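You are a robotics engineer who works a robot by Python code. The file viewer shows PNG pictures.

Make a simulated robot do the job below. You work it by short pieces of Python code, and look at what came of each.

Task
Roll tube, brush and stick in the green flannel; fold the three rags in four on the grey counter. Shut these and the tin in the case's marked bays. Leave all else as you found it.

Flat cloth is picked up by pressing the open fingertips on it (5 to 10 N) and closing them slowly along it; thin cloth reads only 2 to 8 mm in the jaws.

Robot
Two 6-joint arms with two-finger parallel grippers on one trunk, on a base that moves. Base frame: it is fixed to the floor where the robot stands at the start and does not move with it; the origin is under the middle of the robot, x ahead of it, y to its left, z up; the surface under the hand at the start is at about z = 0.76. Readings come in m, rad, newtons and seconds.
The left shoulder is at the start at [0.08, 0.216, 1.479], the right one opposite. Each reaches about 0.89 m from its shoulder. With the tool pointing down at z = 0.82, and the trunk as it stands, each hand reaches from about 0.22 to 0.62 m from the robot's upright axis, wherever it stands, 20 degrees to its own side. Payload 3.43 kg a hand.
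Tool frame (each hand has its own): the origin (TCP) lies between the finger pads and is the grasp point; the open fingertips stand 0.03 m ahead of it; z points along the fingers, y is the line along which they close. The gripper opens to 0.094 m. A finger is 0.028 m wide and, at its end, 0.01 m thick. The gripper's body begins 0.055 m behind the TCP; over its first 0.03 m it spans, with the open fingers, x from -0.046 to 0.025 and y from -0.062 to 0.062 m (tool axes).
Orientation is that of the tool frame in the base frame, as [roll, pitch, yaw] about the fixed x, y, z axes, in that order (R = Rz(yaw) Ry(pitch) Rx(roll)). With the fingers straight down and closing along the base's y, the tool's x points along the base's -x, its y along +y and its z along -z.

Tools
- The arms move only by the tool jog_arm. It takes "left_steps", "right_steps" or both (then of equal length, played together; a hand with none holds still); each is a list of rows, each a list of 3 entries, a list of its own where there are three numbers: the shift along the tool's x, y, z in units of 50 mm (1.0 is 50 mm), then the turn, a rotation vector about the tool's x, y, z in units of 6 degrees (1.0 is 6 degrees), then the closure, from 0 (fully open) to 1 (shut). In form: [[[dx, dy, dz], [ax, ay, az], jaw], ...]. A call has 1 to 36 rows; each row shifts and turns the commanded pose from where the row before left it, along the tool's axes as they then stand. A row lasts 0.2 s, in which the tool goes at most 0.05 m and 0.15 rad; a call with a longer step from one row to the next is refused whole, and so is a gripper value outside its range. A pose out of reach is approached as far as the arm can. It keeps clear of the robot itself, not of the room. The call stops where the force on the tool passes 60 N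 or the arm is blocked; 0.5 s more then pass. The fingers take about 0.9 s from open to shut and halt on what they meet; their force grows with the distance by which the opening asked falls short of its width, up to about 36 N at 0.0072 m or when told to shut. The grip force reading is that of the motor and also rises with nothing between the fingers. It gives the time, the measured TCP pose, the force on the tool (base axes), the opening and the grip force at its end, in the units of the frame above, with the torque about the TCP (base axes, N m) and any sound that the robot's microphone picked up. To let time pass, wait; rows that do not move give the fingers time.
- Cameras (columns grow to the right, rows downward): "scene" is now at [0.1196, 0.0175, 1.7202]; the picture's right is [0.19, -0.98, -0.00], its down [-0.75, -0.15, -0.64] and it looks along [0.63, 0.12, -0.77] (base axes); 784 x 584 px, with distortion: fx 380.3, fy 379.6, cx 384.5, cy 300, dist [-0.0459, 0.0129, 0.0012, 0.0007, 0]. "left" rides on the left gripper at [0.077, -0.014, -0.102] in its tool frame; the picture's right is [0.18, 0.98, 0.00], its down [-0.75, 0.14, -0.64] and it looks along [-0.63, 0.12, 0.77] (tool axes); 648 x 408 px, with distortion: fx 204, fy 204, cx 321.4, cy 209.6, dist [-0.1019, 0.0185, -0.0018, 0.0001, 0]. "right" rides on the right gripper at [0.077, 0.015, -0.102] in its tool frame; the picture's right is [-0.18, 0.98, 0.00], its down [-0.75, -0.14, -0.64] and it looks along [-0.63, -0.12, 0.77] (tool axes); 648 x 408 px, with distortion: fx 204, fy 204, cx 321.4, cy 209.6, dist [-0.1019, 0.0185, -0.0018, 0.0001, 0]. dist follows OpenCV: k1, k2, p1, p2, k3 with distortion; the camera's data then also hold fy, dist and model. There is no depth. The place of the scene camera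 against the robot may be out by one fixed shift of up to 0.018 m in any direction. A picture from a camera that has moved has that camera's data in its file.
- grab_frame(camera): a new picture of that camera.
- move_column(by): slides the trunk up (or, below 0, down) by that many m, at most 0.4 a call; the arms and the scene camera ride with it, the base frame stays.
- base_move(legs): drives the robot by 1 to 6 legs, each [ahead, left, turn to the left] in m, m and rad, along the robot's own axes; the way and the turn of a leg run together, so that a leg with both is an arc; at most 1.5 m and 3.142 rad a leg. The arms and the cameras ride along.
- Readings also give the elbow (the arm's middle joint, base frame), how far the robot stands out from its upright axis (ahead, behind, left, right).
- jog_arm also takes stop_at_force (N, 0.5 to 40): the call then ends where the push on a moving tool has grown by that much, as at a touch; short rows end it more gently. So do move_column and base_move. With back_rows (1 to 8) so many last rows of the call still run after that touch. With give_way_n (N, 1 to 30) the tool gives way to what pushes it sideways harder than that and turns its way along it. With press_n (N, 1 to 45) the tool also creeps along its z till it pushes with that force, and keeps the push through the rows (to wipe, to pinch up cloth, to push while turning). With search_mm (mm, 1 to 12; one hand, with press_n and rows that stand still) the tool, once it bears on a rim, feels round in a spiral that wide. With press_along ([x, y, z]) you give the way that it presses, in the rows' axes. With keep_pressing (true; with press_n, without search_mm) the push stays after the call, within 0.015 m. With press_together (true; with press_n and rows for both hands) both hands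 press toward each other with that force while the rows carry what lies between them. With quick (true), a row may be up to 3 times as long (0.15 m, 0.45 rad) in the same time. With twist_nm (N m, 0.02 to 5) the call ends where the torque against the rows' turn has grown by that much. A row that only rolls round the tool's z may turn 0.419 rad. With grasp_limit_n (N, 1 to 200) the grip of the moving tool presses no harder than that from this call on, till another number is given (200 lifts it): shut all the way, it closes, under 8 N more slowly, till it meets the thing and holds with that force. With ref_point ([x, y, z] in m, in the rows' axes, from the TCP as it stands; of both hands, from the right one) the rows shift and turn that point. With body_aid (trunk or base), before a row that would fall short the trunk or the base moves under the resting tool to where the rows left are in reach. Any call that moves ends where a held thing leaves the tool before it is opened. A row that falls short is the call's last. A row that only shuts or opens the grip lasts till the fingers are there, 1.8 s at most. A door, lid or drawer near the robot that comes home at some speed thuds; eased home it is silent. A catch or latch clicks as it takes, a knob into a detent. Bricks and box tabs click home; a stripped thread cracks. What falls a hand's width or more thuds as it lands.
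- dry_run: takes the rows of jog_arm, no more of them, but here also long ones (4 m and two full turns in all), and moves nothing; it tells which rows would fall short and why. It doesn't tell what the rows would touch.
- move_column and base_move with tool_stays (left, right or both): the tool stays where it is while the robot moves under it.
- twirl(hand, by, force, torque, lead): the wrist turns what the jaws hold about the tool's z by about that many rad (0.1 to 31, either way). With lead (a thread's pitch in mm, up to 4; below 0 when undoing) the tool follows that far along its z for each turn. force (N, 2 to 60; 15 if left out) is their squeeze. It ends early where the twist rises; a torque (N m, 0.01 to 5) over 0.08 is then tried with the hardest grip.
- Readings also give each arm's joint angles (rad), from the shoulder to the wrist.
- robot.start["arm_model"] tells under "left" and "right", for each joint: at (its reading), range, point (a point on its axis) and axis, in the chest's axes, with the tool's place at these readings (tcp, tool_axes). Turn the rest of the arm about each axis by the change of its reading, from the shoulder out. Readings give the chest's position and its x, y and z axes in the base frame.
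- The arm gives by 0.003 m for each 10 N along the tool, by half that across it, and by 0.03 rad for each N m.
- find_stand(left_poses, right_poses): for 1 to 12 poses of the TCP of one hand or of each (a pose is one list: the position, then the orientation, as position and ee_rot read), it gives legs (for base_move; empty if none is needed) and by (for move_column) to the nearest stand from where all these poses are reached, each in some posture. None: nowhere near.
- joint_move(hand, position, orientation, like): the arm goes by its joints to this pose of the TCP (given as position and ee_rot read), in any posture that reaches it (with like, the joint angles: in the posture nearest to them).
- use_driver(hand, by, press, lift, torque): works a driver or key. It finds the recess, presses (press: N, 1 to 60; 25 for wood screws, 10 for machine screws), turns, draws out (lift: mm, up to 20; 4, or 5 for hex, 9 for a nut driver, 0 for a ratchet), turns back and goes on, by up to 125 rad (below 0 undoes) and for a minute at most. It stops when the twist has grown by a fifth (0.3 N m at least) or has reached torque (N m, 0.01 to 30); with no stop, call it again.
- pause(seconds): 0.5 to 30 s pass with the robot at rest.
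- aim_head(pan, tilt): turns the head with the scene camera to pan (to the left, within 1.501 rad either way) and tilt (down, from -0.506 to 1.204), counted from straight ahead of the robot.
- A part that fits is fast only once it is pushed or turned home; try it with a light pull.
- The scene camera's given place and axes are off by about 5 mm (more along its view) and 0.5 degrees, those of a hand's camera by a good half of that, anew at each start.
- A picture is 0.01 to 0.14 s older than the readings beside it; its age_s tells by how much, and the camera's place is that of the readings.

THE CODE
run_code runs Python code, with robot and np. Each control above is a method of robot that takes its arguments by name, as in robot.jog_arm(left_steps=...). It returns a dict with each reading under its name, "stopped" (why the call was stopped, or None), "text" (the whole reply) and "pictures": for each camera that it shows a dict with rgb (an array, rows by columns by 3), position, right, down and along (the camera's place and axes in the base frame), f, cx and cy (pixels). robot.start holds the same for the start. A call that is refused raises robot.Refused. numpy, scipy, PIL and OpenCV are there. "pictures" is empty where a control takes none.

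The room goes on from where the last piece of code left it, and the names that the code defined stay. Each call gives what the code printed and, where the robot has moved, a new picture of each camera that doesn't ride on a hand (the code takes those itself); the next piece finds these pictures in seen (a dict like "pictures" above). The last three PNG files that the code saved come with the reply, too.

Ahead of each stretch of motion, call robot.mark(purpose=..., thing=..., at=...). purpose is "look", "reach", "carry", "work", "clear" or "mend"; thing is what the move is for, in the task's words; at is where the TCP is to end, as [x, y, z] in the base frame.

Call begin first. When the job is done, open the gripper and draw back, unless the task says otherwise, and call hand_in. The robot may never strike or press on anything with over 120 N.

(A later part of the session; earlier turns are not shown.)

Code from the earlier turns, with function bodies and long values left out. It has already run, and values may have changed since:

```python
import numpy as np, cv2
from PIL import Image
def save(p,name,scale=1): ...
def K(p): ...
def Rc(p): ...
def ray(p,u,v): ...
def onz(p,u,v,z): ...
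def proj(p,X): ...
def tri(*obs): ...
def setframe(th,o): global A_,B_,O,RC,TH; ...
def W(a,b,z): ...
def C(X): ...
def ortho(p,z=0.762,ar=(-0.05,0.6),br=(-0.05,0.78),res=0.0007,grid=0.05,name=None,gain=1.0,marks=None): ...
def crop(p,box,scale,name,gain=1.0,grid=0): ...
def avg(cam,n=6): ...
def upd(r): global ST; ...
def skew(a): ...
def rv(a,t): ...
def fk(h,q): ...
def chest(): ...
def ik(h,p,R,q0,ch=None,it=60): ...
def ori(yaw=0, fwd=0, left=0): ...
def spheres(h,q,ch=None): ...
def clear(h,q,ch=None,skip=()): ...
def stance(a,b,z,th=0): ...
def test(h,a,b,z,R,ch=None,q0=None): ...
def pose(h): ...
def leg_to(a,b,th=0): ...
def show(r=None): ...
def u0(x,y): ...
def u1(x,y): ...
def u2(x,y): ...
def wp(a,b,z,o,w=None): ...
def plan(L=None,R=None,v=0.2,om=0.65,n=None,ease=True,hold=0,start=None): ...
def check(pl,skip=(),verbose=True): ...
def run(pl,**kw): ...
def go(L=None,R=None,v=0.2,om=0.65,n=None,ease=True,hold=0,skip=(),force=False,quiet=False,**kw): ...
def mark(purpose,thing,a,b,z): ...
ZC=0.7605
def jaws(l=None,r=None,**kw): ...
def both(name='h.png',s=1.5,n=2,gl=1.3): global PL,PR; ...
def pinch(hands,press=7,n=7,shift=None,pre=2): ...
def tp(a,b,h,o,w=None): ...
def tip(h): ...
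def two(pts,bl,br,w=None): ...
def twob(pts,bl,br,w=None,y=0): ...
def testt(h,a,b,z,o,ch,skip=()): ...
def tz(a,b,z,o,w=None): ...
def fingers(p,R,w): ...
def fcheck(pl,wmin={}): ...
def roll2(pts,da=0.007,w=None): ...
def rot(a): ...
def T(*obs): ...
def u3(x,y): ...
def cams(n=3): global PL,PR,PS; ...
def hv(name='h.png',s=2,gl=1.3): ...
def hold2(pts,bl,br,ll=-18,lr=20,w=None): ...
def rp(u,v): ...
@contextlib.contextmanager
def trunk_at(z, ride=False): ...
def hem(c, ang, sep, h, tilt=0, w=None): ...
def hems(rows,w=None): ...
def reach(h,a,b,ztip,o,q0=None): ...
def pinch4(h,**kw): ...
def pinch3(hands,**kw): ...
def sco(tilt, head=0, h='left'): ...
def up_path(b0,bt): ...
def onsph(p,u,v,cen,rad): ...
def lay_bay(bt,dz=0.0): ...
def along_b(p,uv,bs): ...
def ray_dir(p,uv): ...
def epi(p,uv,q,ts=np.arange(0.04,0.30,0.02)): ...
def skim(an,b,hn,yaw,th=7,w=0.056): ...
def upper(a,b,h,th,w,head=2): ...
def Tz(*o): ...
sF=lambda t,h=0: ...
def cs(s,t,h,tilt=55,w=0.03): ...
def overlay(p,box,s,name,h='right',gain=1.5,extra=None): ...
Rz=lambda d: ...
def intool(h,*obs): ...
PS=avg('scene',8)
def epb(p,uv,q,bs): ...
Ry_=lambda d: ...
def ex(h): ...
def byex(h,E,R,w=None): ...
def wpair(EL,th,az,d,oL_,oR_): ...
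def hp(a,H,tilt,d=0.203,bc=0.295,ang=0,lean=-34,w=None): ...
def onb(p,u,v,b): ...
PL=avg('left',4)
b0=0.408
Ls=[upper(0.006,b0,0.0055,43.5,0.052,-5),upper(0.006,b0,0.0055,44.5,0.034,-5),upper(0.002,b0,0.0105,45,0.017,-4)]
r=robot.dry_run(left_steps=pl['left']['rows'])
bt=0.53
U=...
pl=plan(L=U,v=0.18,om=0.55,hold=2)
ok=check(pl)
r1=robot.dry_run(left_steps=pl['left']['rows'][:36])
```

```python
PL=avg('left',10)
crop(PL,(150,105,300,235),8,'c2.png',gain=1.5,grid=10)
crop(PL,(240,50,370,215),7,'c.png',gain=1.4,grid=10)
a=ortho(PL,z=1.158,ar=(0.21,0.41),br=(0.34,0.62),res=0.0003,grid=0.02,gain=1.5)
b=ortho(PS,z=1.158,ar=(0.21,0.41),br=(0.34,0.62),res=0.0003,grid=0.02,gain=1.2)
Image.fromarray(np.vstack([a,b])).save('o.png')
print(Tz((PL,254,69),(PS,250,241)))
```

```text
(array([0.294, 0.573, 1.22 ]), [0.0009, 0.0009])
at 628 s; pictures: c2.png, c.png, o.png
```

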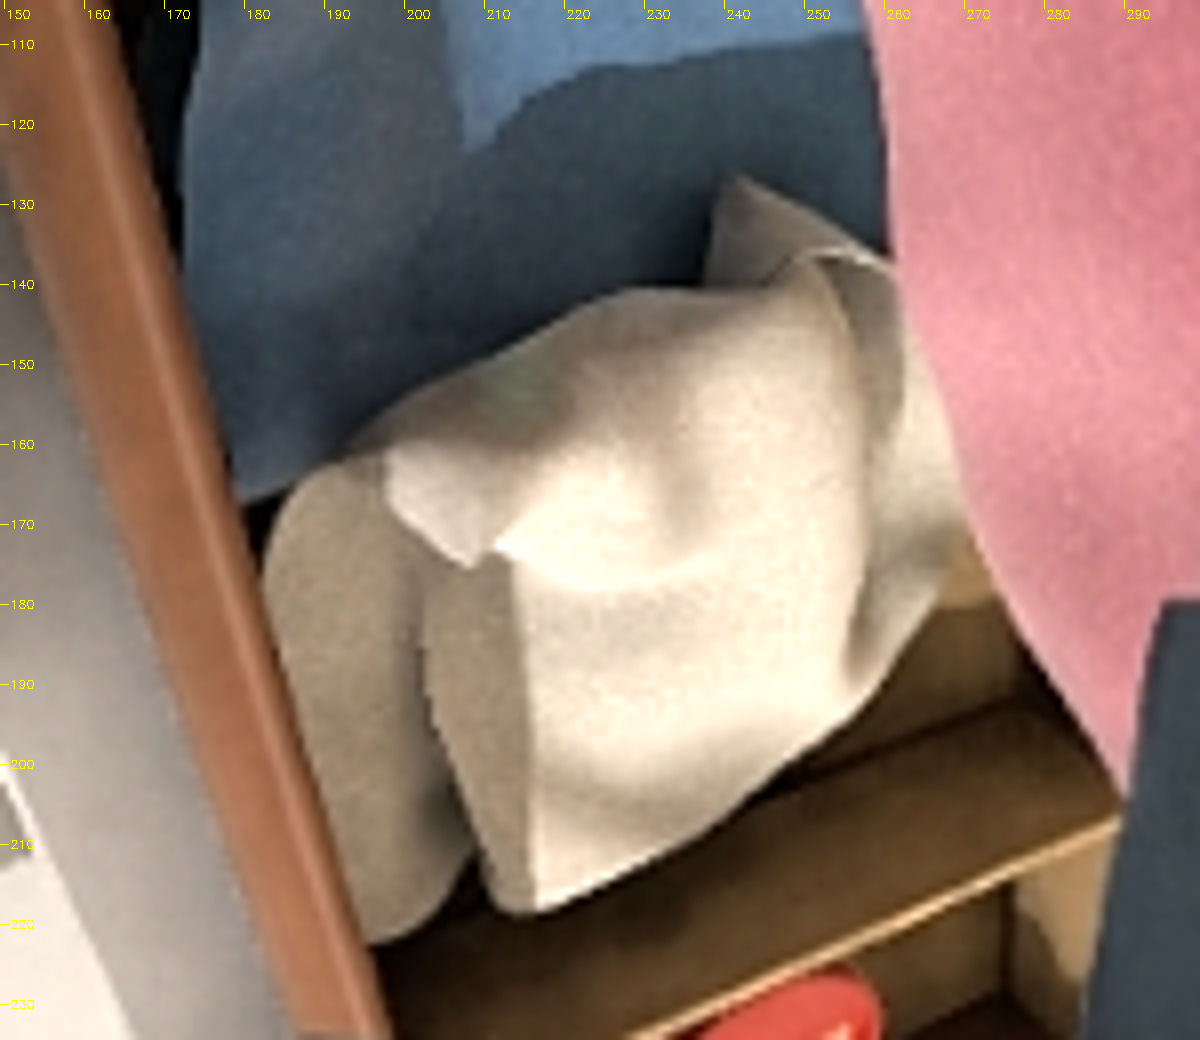

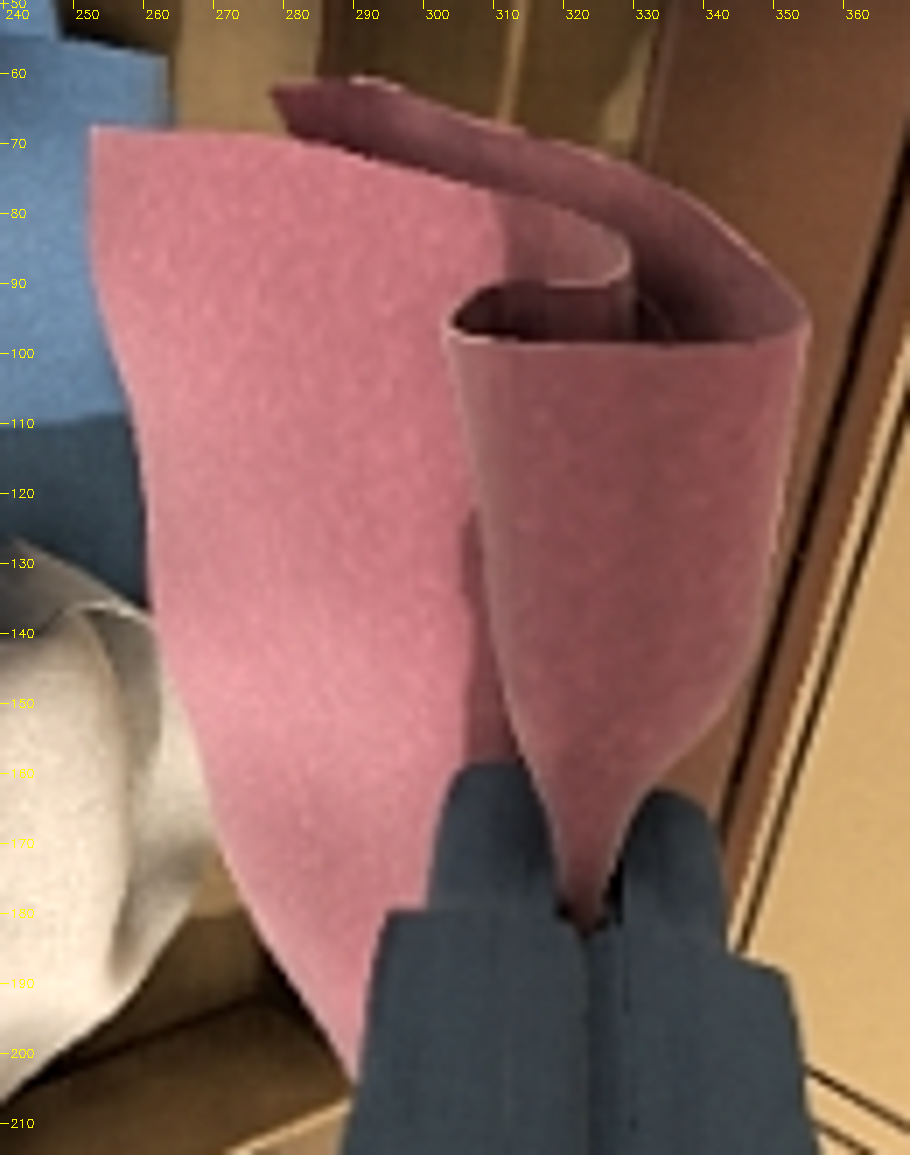

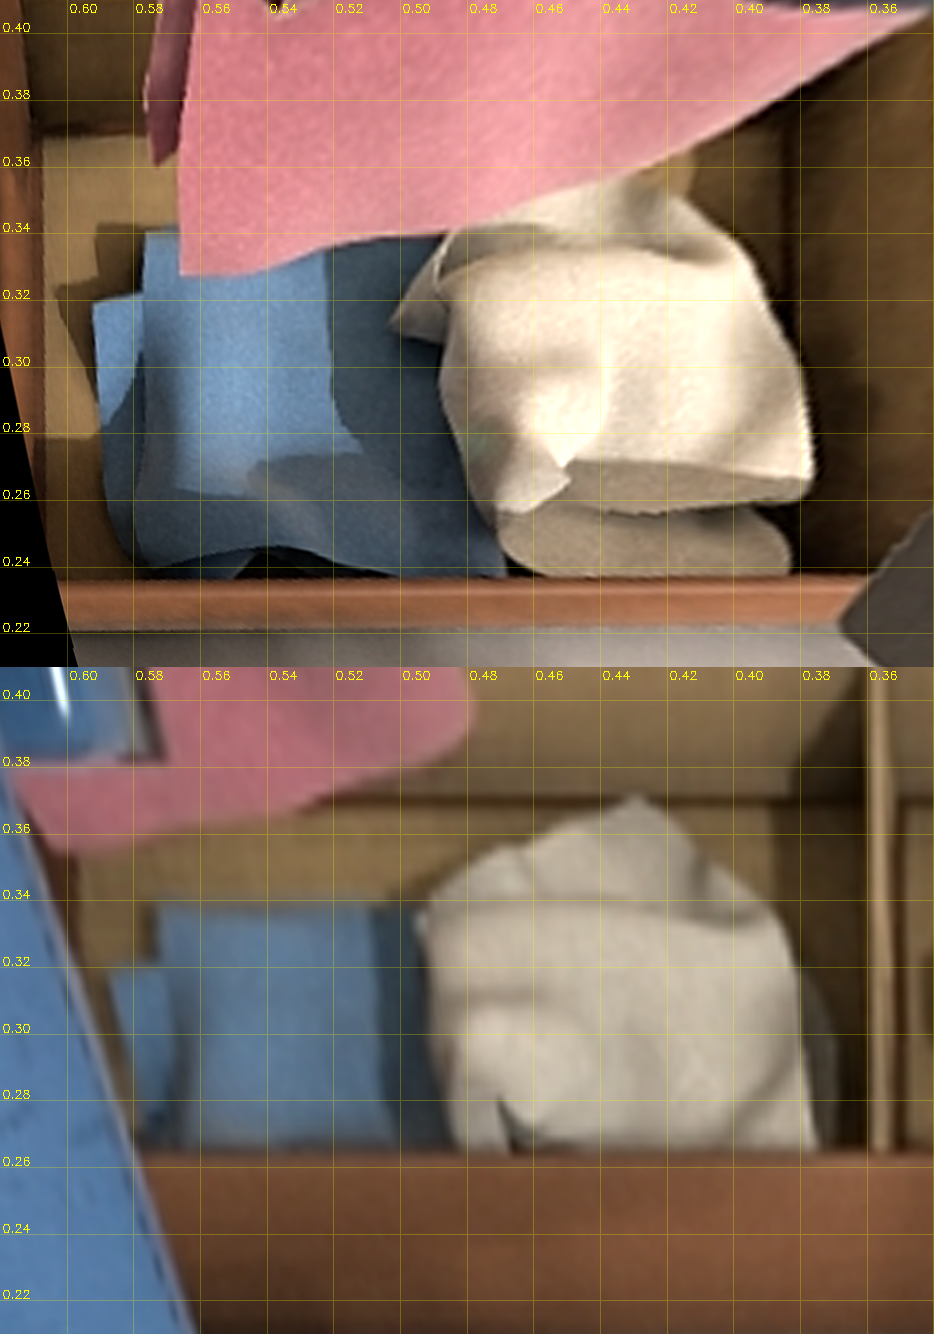

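```python
for nm,uv in[('low end',(253,68)),('up end',(278.5,62.5)),('up mid',(312,68)),('up bend',(355,96)),('fold',(304,96)),('S',(329,88))]:
    print(nm,[(onb(PL,*uv,b)+[0,0,ZC]).round(3) for b in(0.57,0.58)])
for nm,uv in[('low R',(310,227)),('up R',(312,215)),('top R',(296,196)),('fold R',(296,212))]:
    print(nm,[(onb(PS,*uv,b)+[0,0,ZC]).round(3) for b in(0.455,0.46,0.465)])
print(tip('left')+[0,0,ZC])
```

```text
low end [array([0.31, 0.57, 1.19]), array([0.265, 0.58 , 1.267])]
up end [array([0.386, 0.57 , 1.124]), array([0.312, 0.58 , 1.226])]
up mid [array([0.429, 0.57 , 1.143]), array([0.338, 0.58 , 1.238])]
up bend [array([0.342, 0.57 , 1.286]), array([0.285, 0.58 , 1.325])]
fold [array([0.287, 0.57 , 1.288]), array([0.252, 0.58 , 1.326])]
S [array([0.335, 0.57 , 1.264]), array([0.281, 0.58 , 1.312])]
low R [array([0.305, 0.455, 1.246]), array([0.324, 0.46 , 1.228]), array([0.342, 0.465, 1.211])]
up R [array([0.337, 0.455, 1.246]), array([0.357, 0.46 , 1.229]), array([0.377, 0.465, 1.211])]
top R [array([0.262, 0.455, 1.353]), array([0.279, 0.46 , 1.339]), array([0.296, 0.465, 1.325])]
fold R [array([0.242, 0.455, 1.338]), array([0.258, 0.46 , 1.324]), array([0.275, 0.465, 1.309])]
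[0.299  0.5183 1.3042]
at 628 s; pictures: none, as the robot has not moved
```

```python
bt=0.536
Lb=[tz(0.322,bt-0.006,1.275,sco(39,-6)),tz(0.342,bt-0.001,1.25,sco(33,-9)),tz(0.360,bt,1.234,sco(31,-9))]
pl=plan(L=Lb,v=0.09,om=0.5,hold=1); ok=check(pl)
r1=robot.dry_run(left_steps=pl['left']['rows']); print(r1['text'][:300])
if ok and 'every row' in r1['text']:
    mark('carry','pink rag',0.345,bt,1.26)
    run(pl); show()
    cams(5)
    crop(PL,(170,20,420,230),5,'c2.png',gain=1.5,grid=20)
    crop(PS,(220,170,400,300),6,'c3.png',gain=1.3,grid=20)
```

```text
left rows 8 ikerr 0.0001@7 clear (0.062, 'cam-lwall', 5) dq 0.08 qend [ 0.04  0.63  1.75  0.11 -1.84 -1.72]
arm-arm (0.309, 'upper', 'upper', 0)
every row is in reach
t=629.8 stopped=None
 left C=[0.3447 0.5384 1.2601] w=0.0041 gf=35.7 F=[-2.8 -0.1  2. ]
 right C=[0.0522 0.0799 0.8979] w=0.0348 gf=0.0 F=[-1.9 -0.3 -1.2]
 chest [-0.327  0.316  1.503]
 left joints allow a turn about the tool's z of: [1.222, -4.712]
at 630 s; pictures: scene, c2.png, c3.png
```

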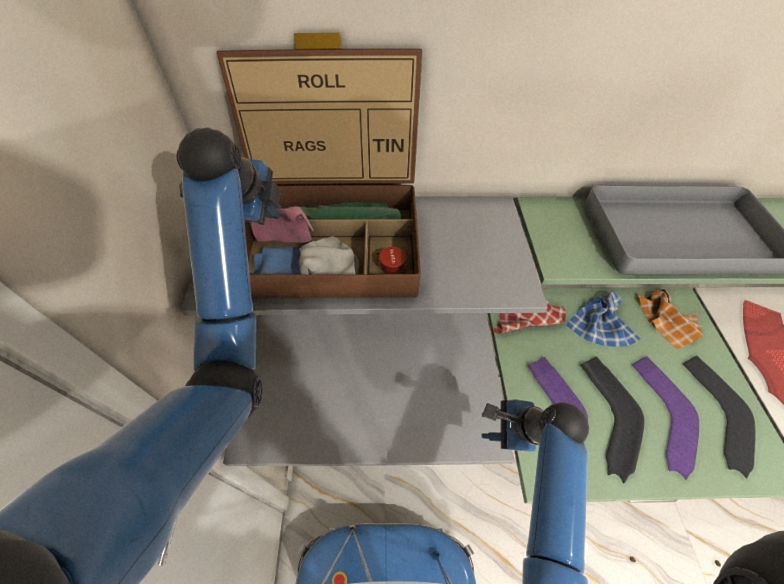

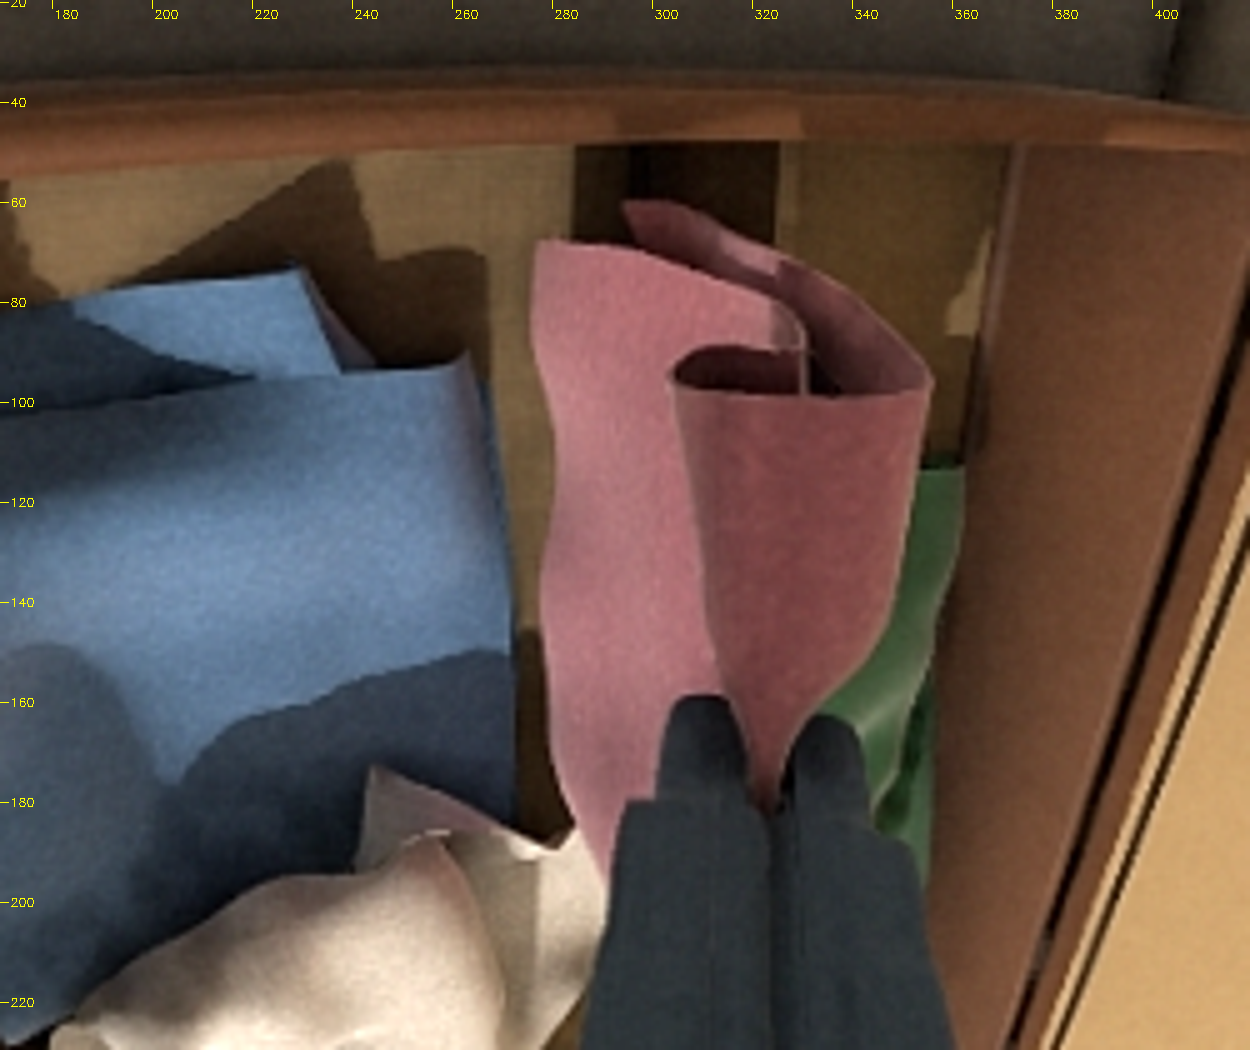

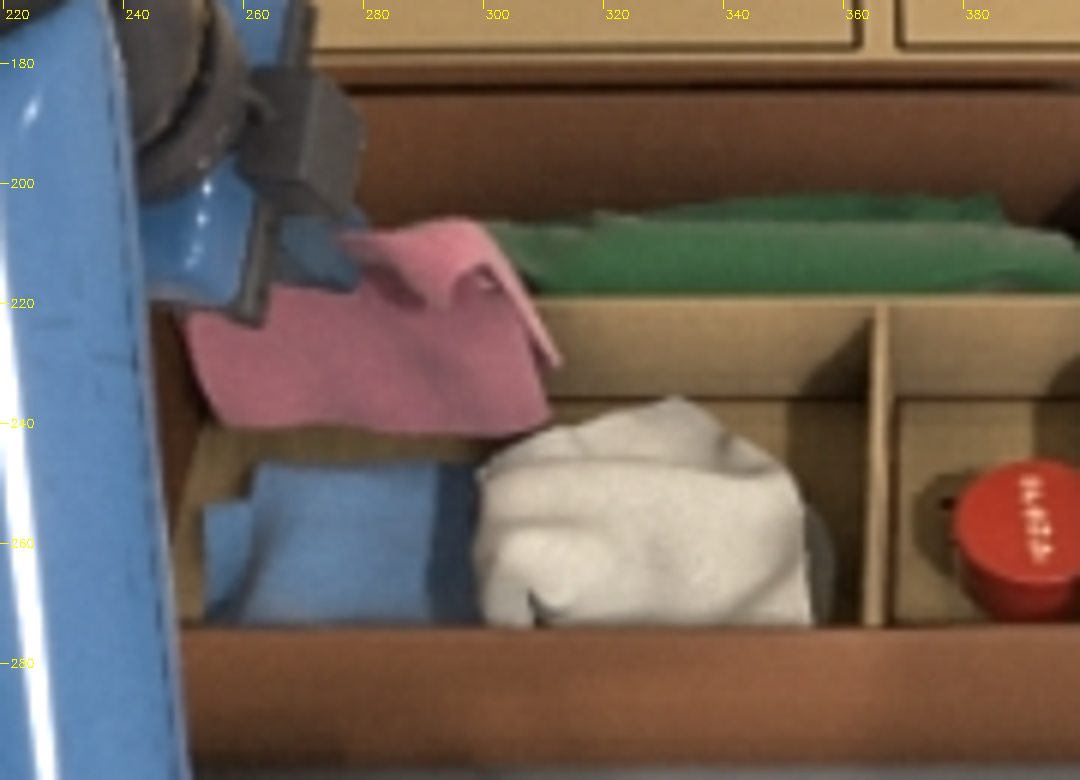

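```python
Lb=[tz(0.355,bt,1.218,sco(28,-7)),tz(0.323,bt,1.193,sco(24.5,-3)),tz(0.287,bt,1.173,sco(21.5,-1))]
pl=plan(L=Lb,v=0.08,om=0.5,hold=1); ok=check(pl)
r1=robot.dry_run(left_steps=pl['left']['rows']); print(r1['text'][:300])
if ok and 'every row' in r1['text']:
    mark('carry','pink rag',0.276,bt,1.20)
    run(pl); show()
    cams(5)
    crop(PL,(220,20,470,240),5,'c2.png',gain=1.5,grid=20)
    crop(PS,(220,170,400,300),6,'c3.png',gain=1.3,grid=20)
```

```text
left rows 8 ikerr 0.0000@7 clear (0.032, 'body-cfront', 7) dq 0.04 qend [ 0.01  0.47  1.88  0.01 -1.97 -1.59]
arm-arm (0.311, 'upper', 'upper', 7)
every row is in reach
t=631.6 stopped=None
 left C=[0.2756 0.5361 1.2009] w=0.0040 gf=36.2 F=[1.2 0.3 2.5]
 right C=[0.0522 0.0799 0.898 ] w=0.0348 gf=0.1 F=[-1.9 -0.3 -1.2]
 chest [-0.328  0.316  1.503]
 left joints allow a turn about the tool's z of: [1.396, -4.538]
at 632 s; pictures: scene, c2.png, c3.png
```

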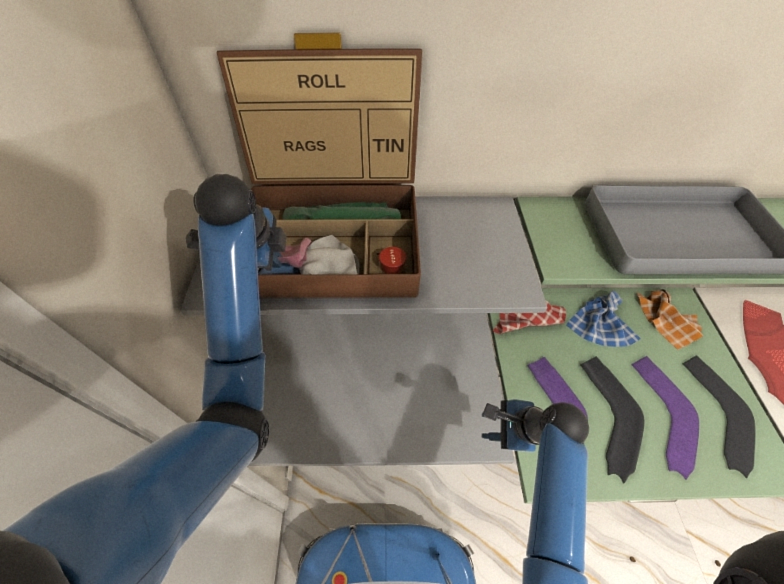

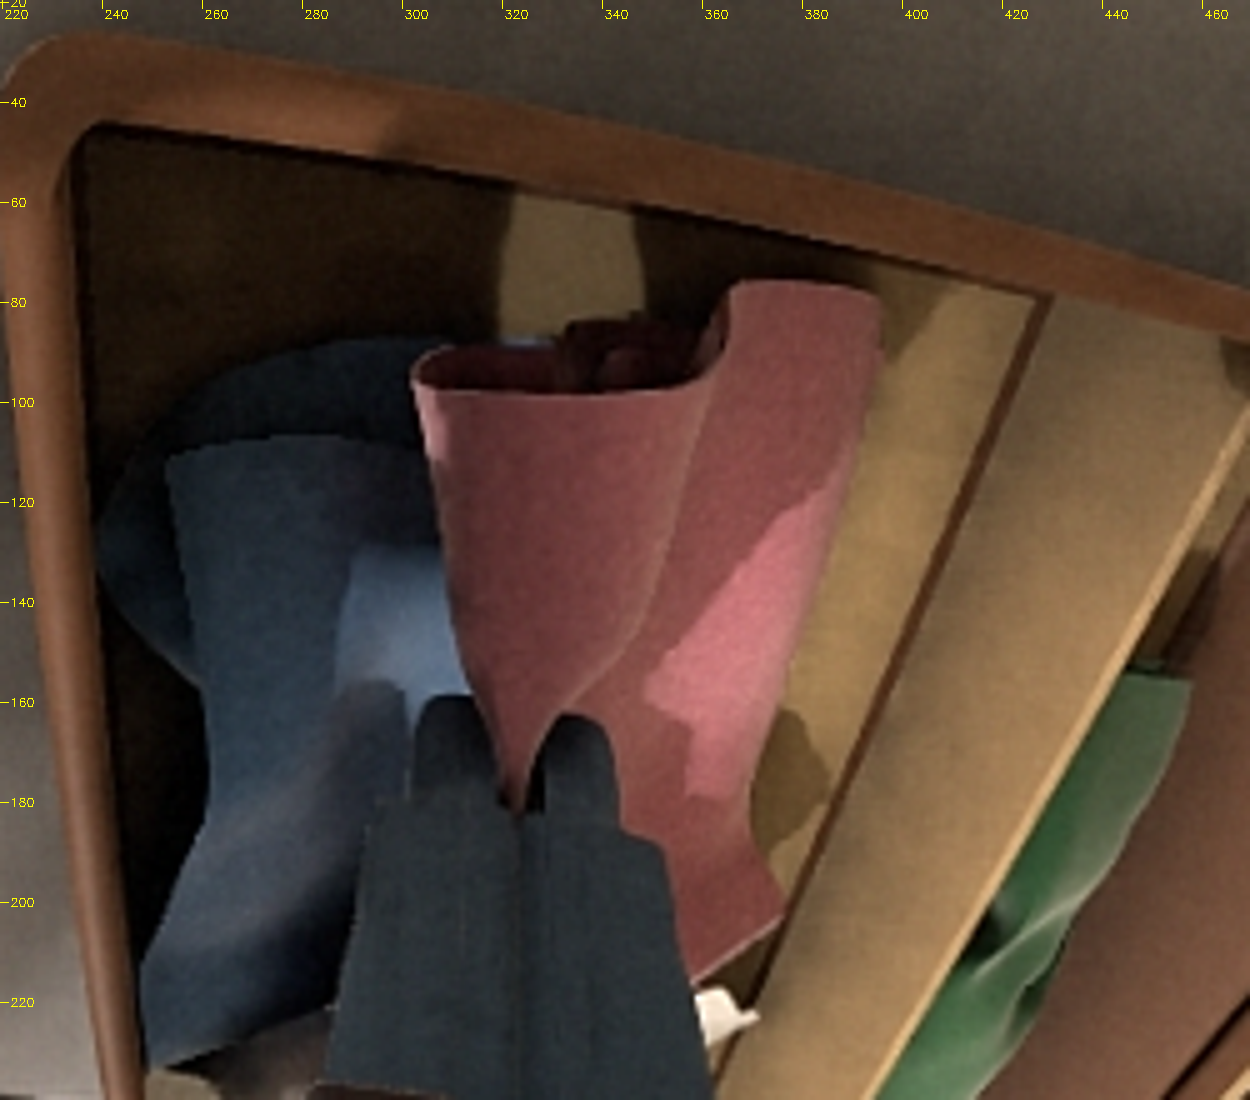

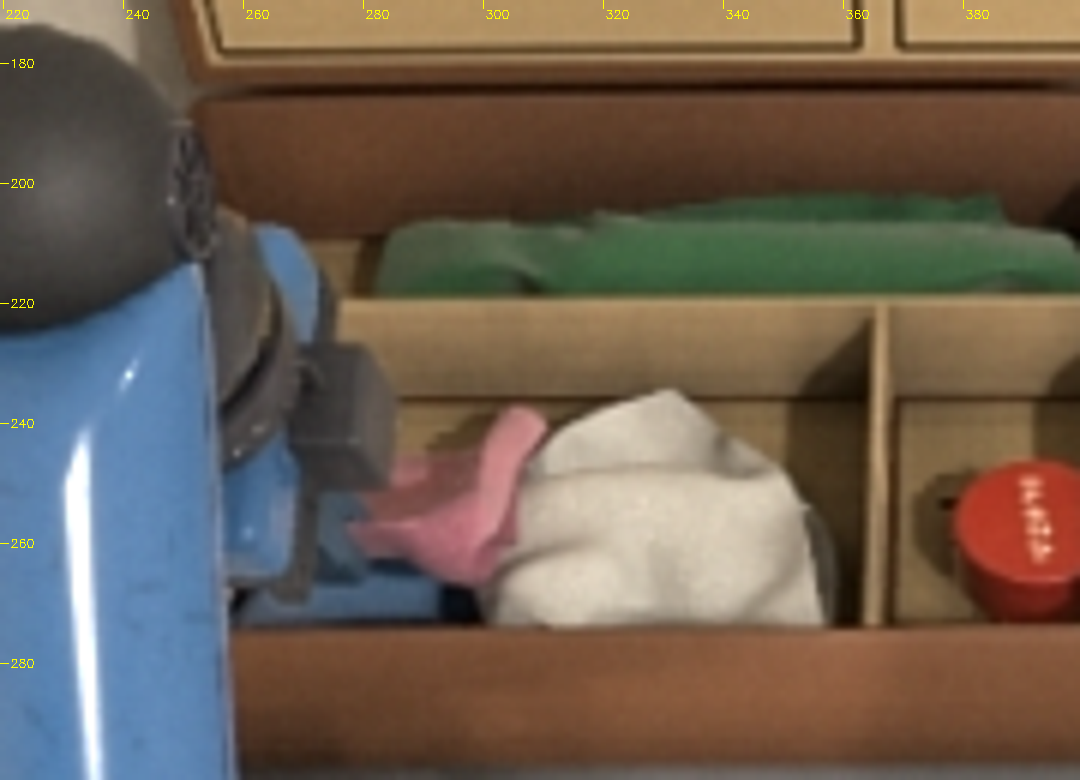

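```python
PL=avg('left',12)
crop(PL,(290,60,410,220),7,'c2.png',gain=2.4,grid=10)
print(C(PL['position']).round(3))
for nm,uv in[('fold',(302.5,96)),('bend',(360,95)),('bend2',(366,76)),('end',(395,79)),('low1',(333,84)),('low2',(346,82)),('endR',(376,203)),('endM',(370,180))]:
    print(nm,[(C(onz(PL,*uv,z))).round(3) for z in(1.15,1.165,1.18,1.195)])
print(Tz((PL,376,203),(PS,305,237)))
```

```text
[0.227 0.614 1.291]
fold [array([0.273, 0.585, 1.15 ]), array([0.268, 0.588, 1.165]), array([0.263, 0.591, 1.18 ]), array([0.258, 0.594, 1.195])]
bend [array([0.316, 0.59 , 1.15 ]), array([0.307, 0.592, 1.165]), array([0.297, 0.595, 1.18 ]), array([0.288, 0.597, 1.195])]
bend2 [array([0.317, 0.602, 1.15 ]), array([0.308, 0.604, 1.165]), array([0.298, 0.605, 1.18 ]), array([0.288, 0.606, 1.195])]
end [array([0.343, 0.604, 1.15 ]), array([0.331, 0.605, 1.165]), array([0.318, 0.606, 1.18 ]), array([0.306, 0.607, 1.195])]
low1 [array([0.293, 0.594, 1.15 ]), array([0.286, 0.596, 1.165]), array([0.279, 0.598, 1.18 ]), array([0.272, 0.6  , 1.195])]
low2 [array([0.303, 0.597, 1.15 ]), array([0.295, 0.598, 1.165]), array([0.287, 0.6  , 1.18 ]), array([0.278, 0.602, 1.195])]
endR [array([0.375, 0.48 , 1.15 ]), array([0.359, 0.494, 1.165]), array([0.344, 0.508, 1.18 ]), array([0.328, 0.523, 1.195])]
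endM [array([0.354, 0.513, 1.15 ]), array([0.34 , 0.524, 1.165]), array([0.327, 0.534, 1.18 ]), array([0.313, 0.545, 1.195])]
(array([0.367, 0.487, 1.158]), [0.0001, 0.0001])
at 632 s; pictures: c2.png
```

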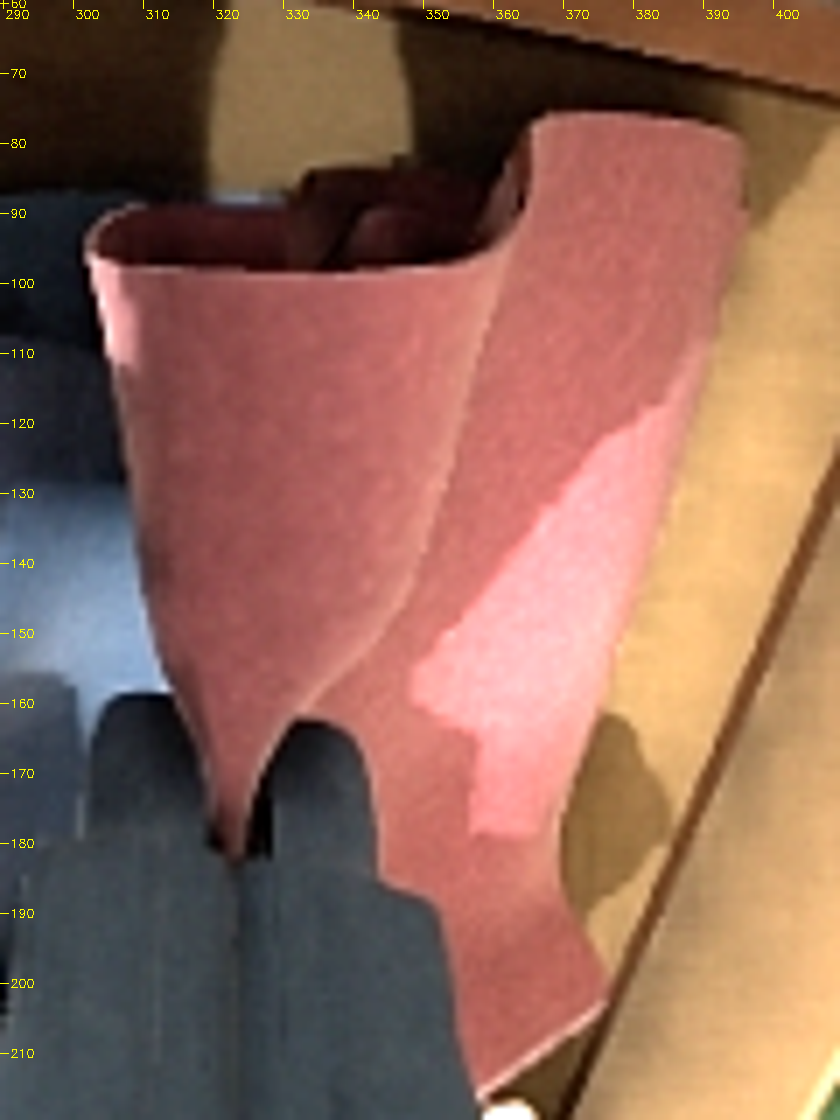

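```python
mark('carry','pink rag',0.257,bt,1.196)
go(L=[tz(0.269,bt,1.169,sco(23,-1))],v=0.05,hold=1)
PL=avg('left',8)
crop(PL,(250,40,450,240),5,'c2.png',gain=2.2,grid=10)
```

```text
left rows 4 ikerr 0.0001@3 clear (0.032, 'body-cfront', 0) dq 0.03 qend [ 0.01  0.41  1.96  0.01 -1.97 -1.59]
arm-arm (0.31, 'upper', 'upper', 1)
t=632.6 stopped=None
 left C=[0.2571 0.536  1.1973] w=0.0040 gf=35.9 F=[2.6 0.5 2.3]
 right C=[0.0522 0.08   0.898 ] w=0.0348 gf=0.1 F=[-1.9 -0.3 -1.2]
 chest [-0.327  0.316  1.503]
 left joints allow a turn about the tool's z of: [1.396, -4.538]
at 633 s; pictures: scene, c2.png
```

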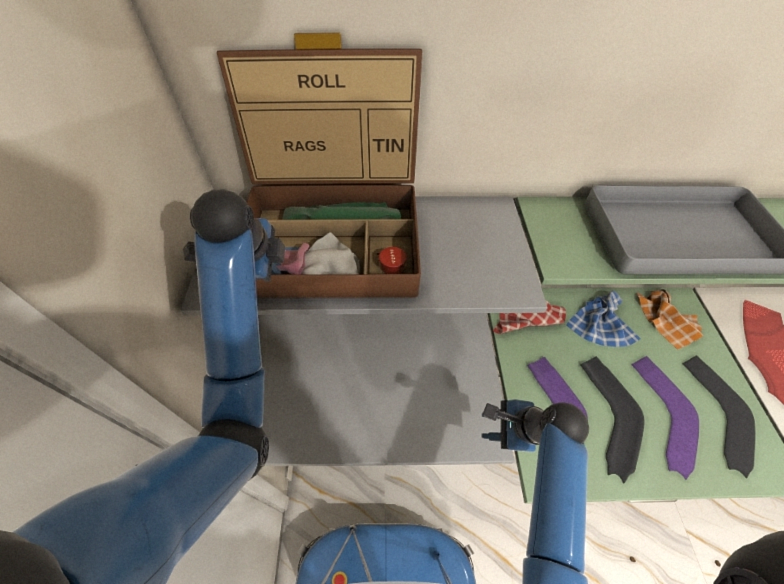

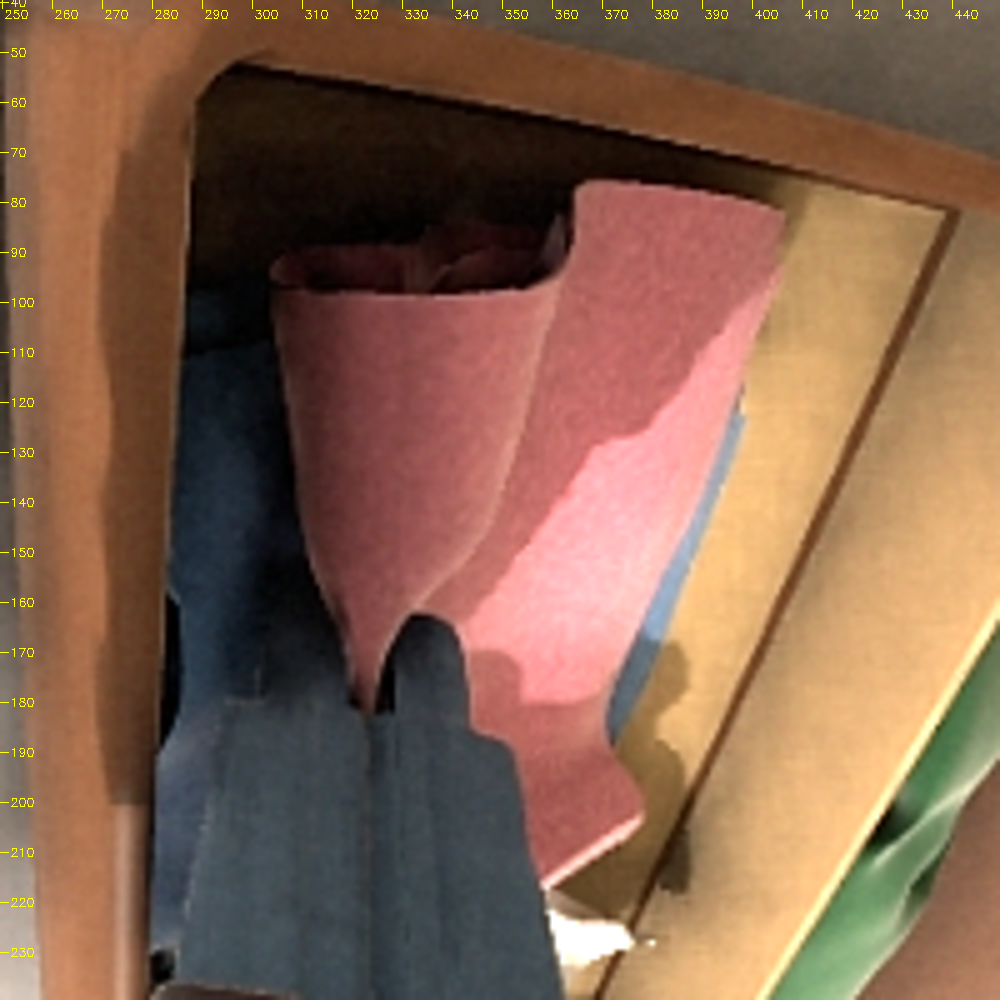

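```python
mark('clear','pink rag',0.26,0.46,1.27)
go(L=[tz(0.280,bt,1.170,sco(23,-1))],v=0.05,quiet=True)
go(L=[tz(0.281,bt,1.169,sco(23,-1),0.018)],n=2,ease=False,quiet=True,hold=1)
go(L=[tz(0.268,bt,1.20,sco(26,-1),0.02),tz(0.268,bt-0.012,1.232,sco(31,0),0.03),tz(0.285,0.46,1.24,sco(31,0),0.04)],v=0.1,om=0.5)
cams(6)
crop(PL,(200,0,470,240),4.5,'c2.png',gain=1.6,grid=20)
a=ortho(PL,z=1.16,ar=(0.21,0.41),br=(0.34,0.62),res=0.0003,grid=0.02,gain=1.5)
b=ortho(PS,z=1.16,ar=(0.21,0.41),br=(0.34,0.62),res=0.0003,grid=0.02,gain=1.2)
Image.fromarray(np.vstack([a,b])).save('o.png')
```

```text
left rows 8 ikerr 0.0033@5 clear (0.03, 'body-cfront', 0) dq 0.06 qend [-0.18  0.5   2.03 -0.1  -2.   -1.46]
arm-arm (0.302, 'upper', 'upper', 8)
left rows 8 ikerr 0.0033@5 clear (0.03, 'body-cfront', 0) dq 0.06 qend [-0.18  0.5   2.03 -0.1  -2.   -1.46]
arm-arm (0.302, 'upper', 'upper', 8)
Traceback (most recent call last):
  File "code312", line 4, in <module>
    go(L=[tz(0.268,bt,1.20,sco(26,-1),0.02),tz(0.268,bt-0.012,1.232,sco(31,0),0.03),tz(0.285,0.46,1.24,sco(31,0),0.04)],v=0.1,om=0.5)
    ~~^^^^^^^^^^^^^^^^^^^^^^^^^^^^^^^^^^^^^^^^^^^^^^^^^^^^^^^^^^^^^^^^^^^^^^^^^^^^^^^^^^^^^^^^^^^^^^^^^^^^^^^^^^^^^^^^^^^^^^^^^^^^^^^
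  File "code10", line 71, in go
    check(pl,skip); raise Exception('plan not clear')
                    ^^^^^^^^^^^^^^^^^^^^^^^^^^^^^^^^^
Exception: plan not clear
at 634 s; pictures: scene
```

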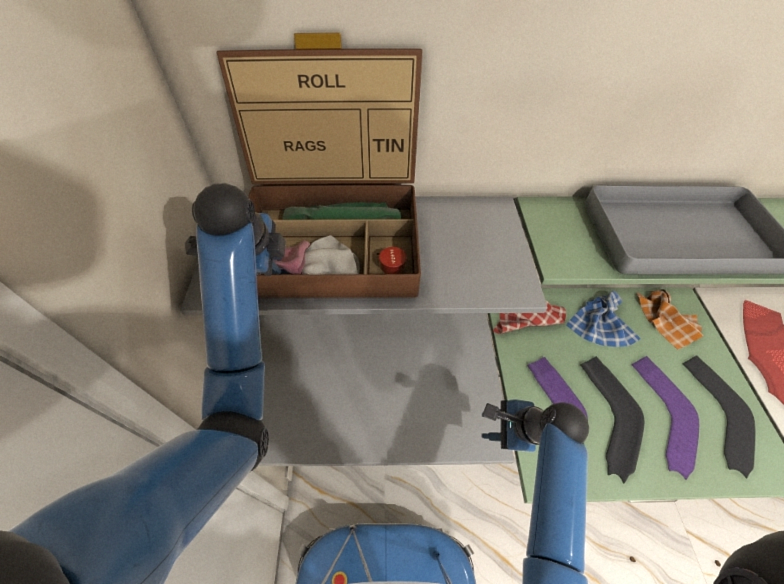

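```python
go(L=[tz(0.268,bt,1.20,sco(28,-1),0.02),tz(0.262,bt-0.012,1.232,sco(34,0),0.03),tz(0.285,0.45,1.24,sco(33.5,0),0.04)],v=0.1,om=0.5)
cams(6)
crop(PL,(200,0,470,240),4.5,'c2.png',gain=1.6,grid=20)
a=ortho(PL,z=1.16,ar=(0.21,0.41),br=(0.34,0.62),res=0.0003,grid=0.02,gain=1.5)
b=ortho(PS,z=1.16,ar=(0.21,0.41),br=(0.34,0.62),res=0.0003,grid=0.02,gain=1.2)
Image.fromarray(np.vstack([a,b])).save('o.png')
```

```text
left rows 9 ikerr 0.0000@4 clear (0.03, 'body-cfront', 0) dq 0.08 qend [-0.2   0.48  2.05 -0.12 -1.95 -1.45]
arm-arm (0.3, 'upper', 'upper', 9)
t=636.7 stopped=None
 left C=[0.2688 0.4488 1.2647] w=0.0390 gf=0.0 F=[-2.3  1.3  1.7]
 right C=[0.0523 0.0798 0.8979] w=0.0348 gf=0.1 F=[-2.5 -0.1 -1.2]
 chest [-0.327  0.316  1.503]
 left joints allow a turn about the tool's z of: [1.571, -4.363]
at 637 s; pictures: scene, c2.png, o.png
```

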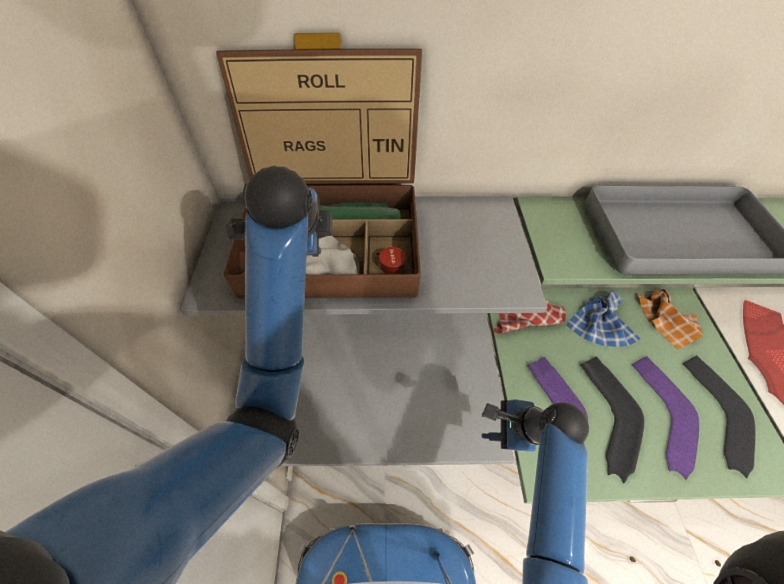

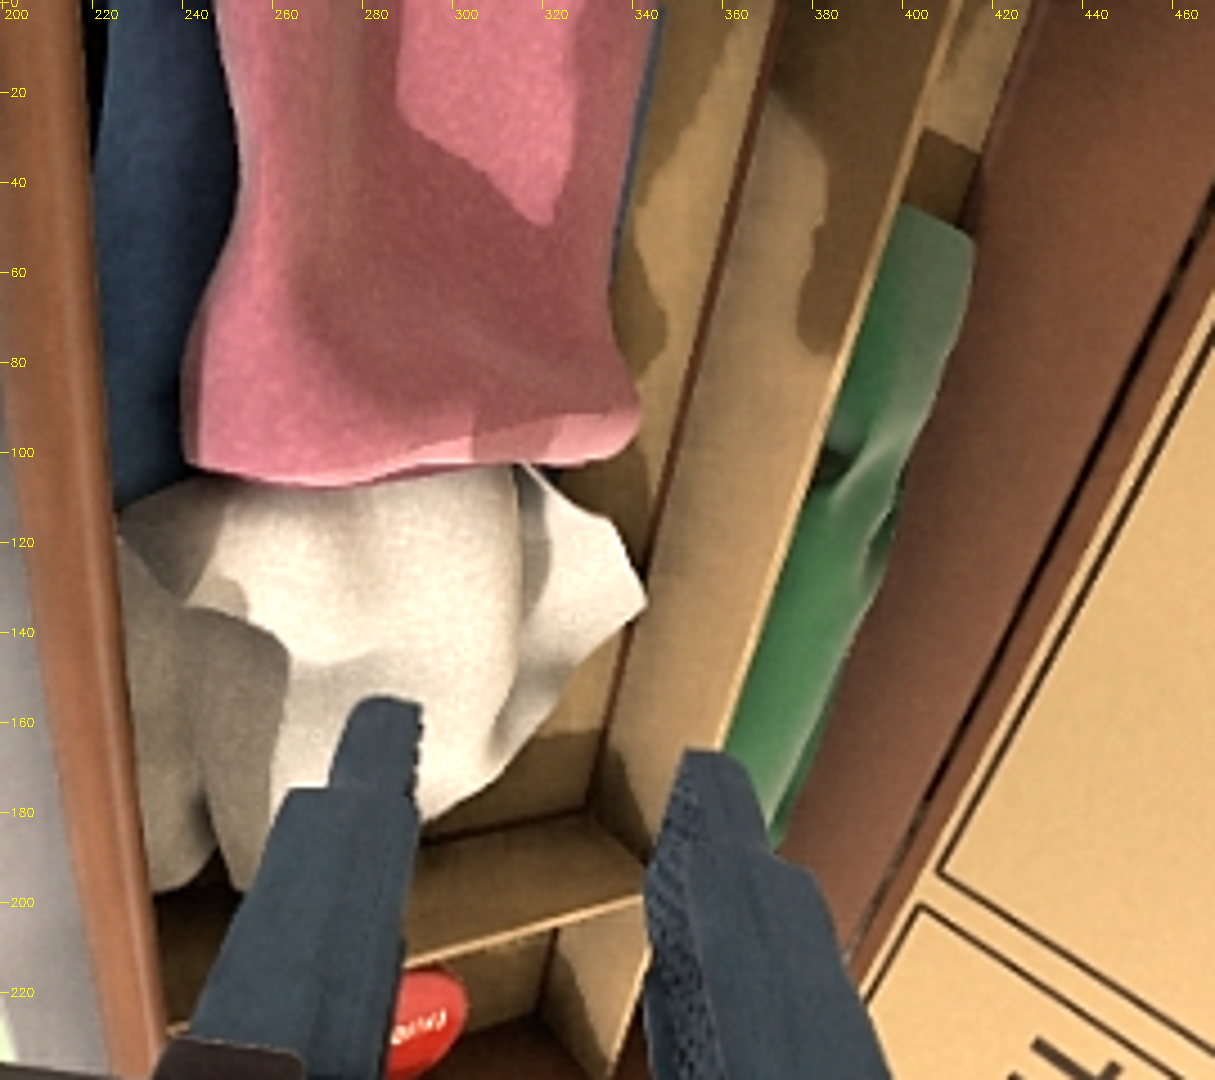

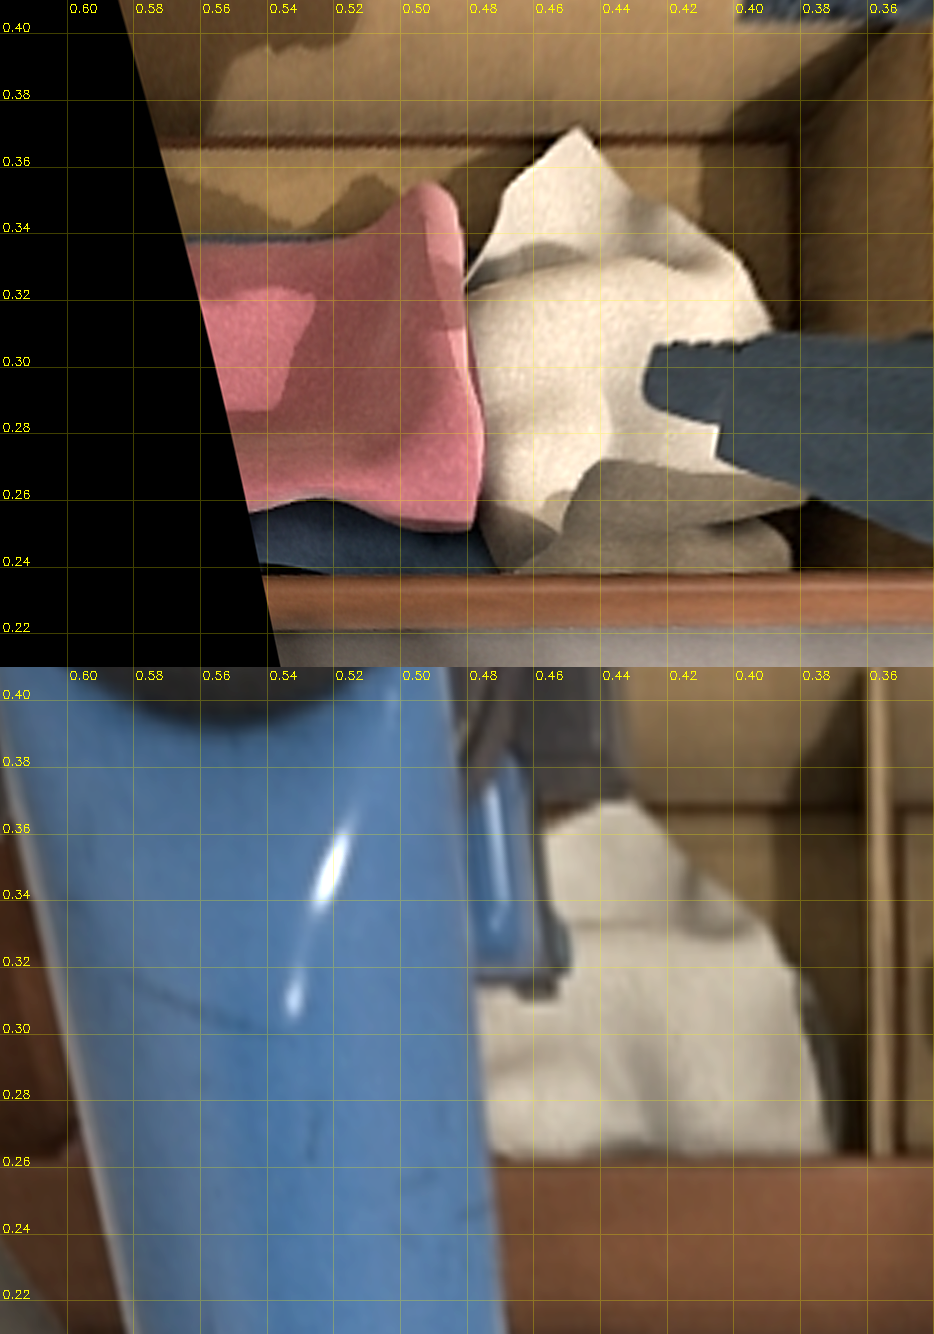

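```python
PL=avg('left',14); PS=avg('scene',10); PL0=PL
crop(PL,(215,85,355,205),9,'c2.png',gain=1.15,grid=10)
crop(PS,(300,225,370,285),14,'c3.png',gain=1.1,grid=10)
print(Tz((PL,343,133.5),(PS,331.5,236)))
print(Tz((PL,310,171),(PS,350,250)))
```

```text
(array([0.397, 0.435, 1.132]), [0.0006, 0.0006])
(array([0.344, 0.39 , 1.144]), [0.0008, 0.0008])
at 637 s; pictures: c2.png, c3.png
```

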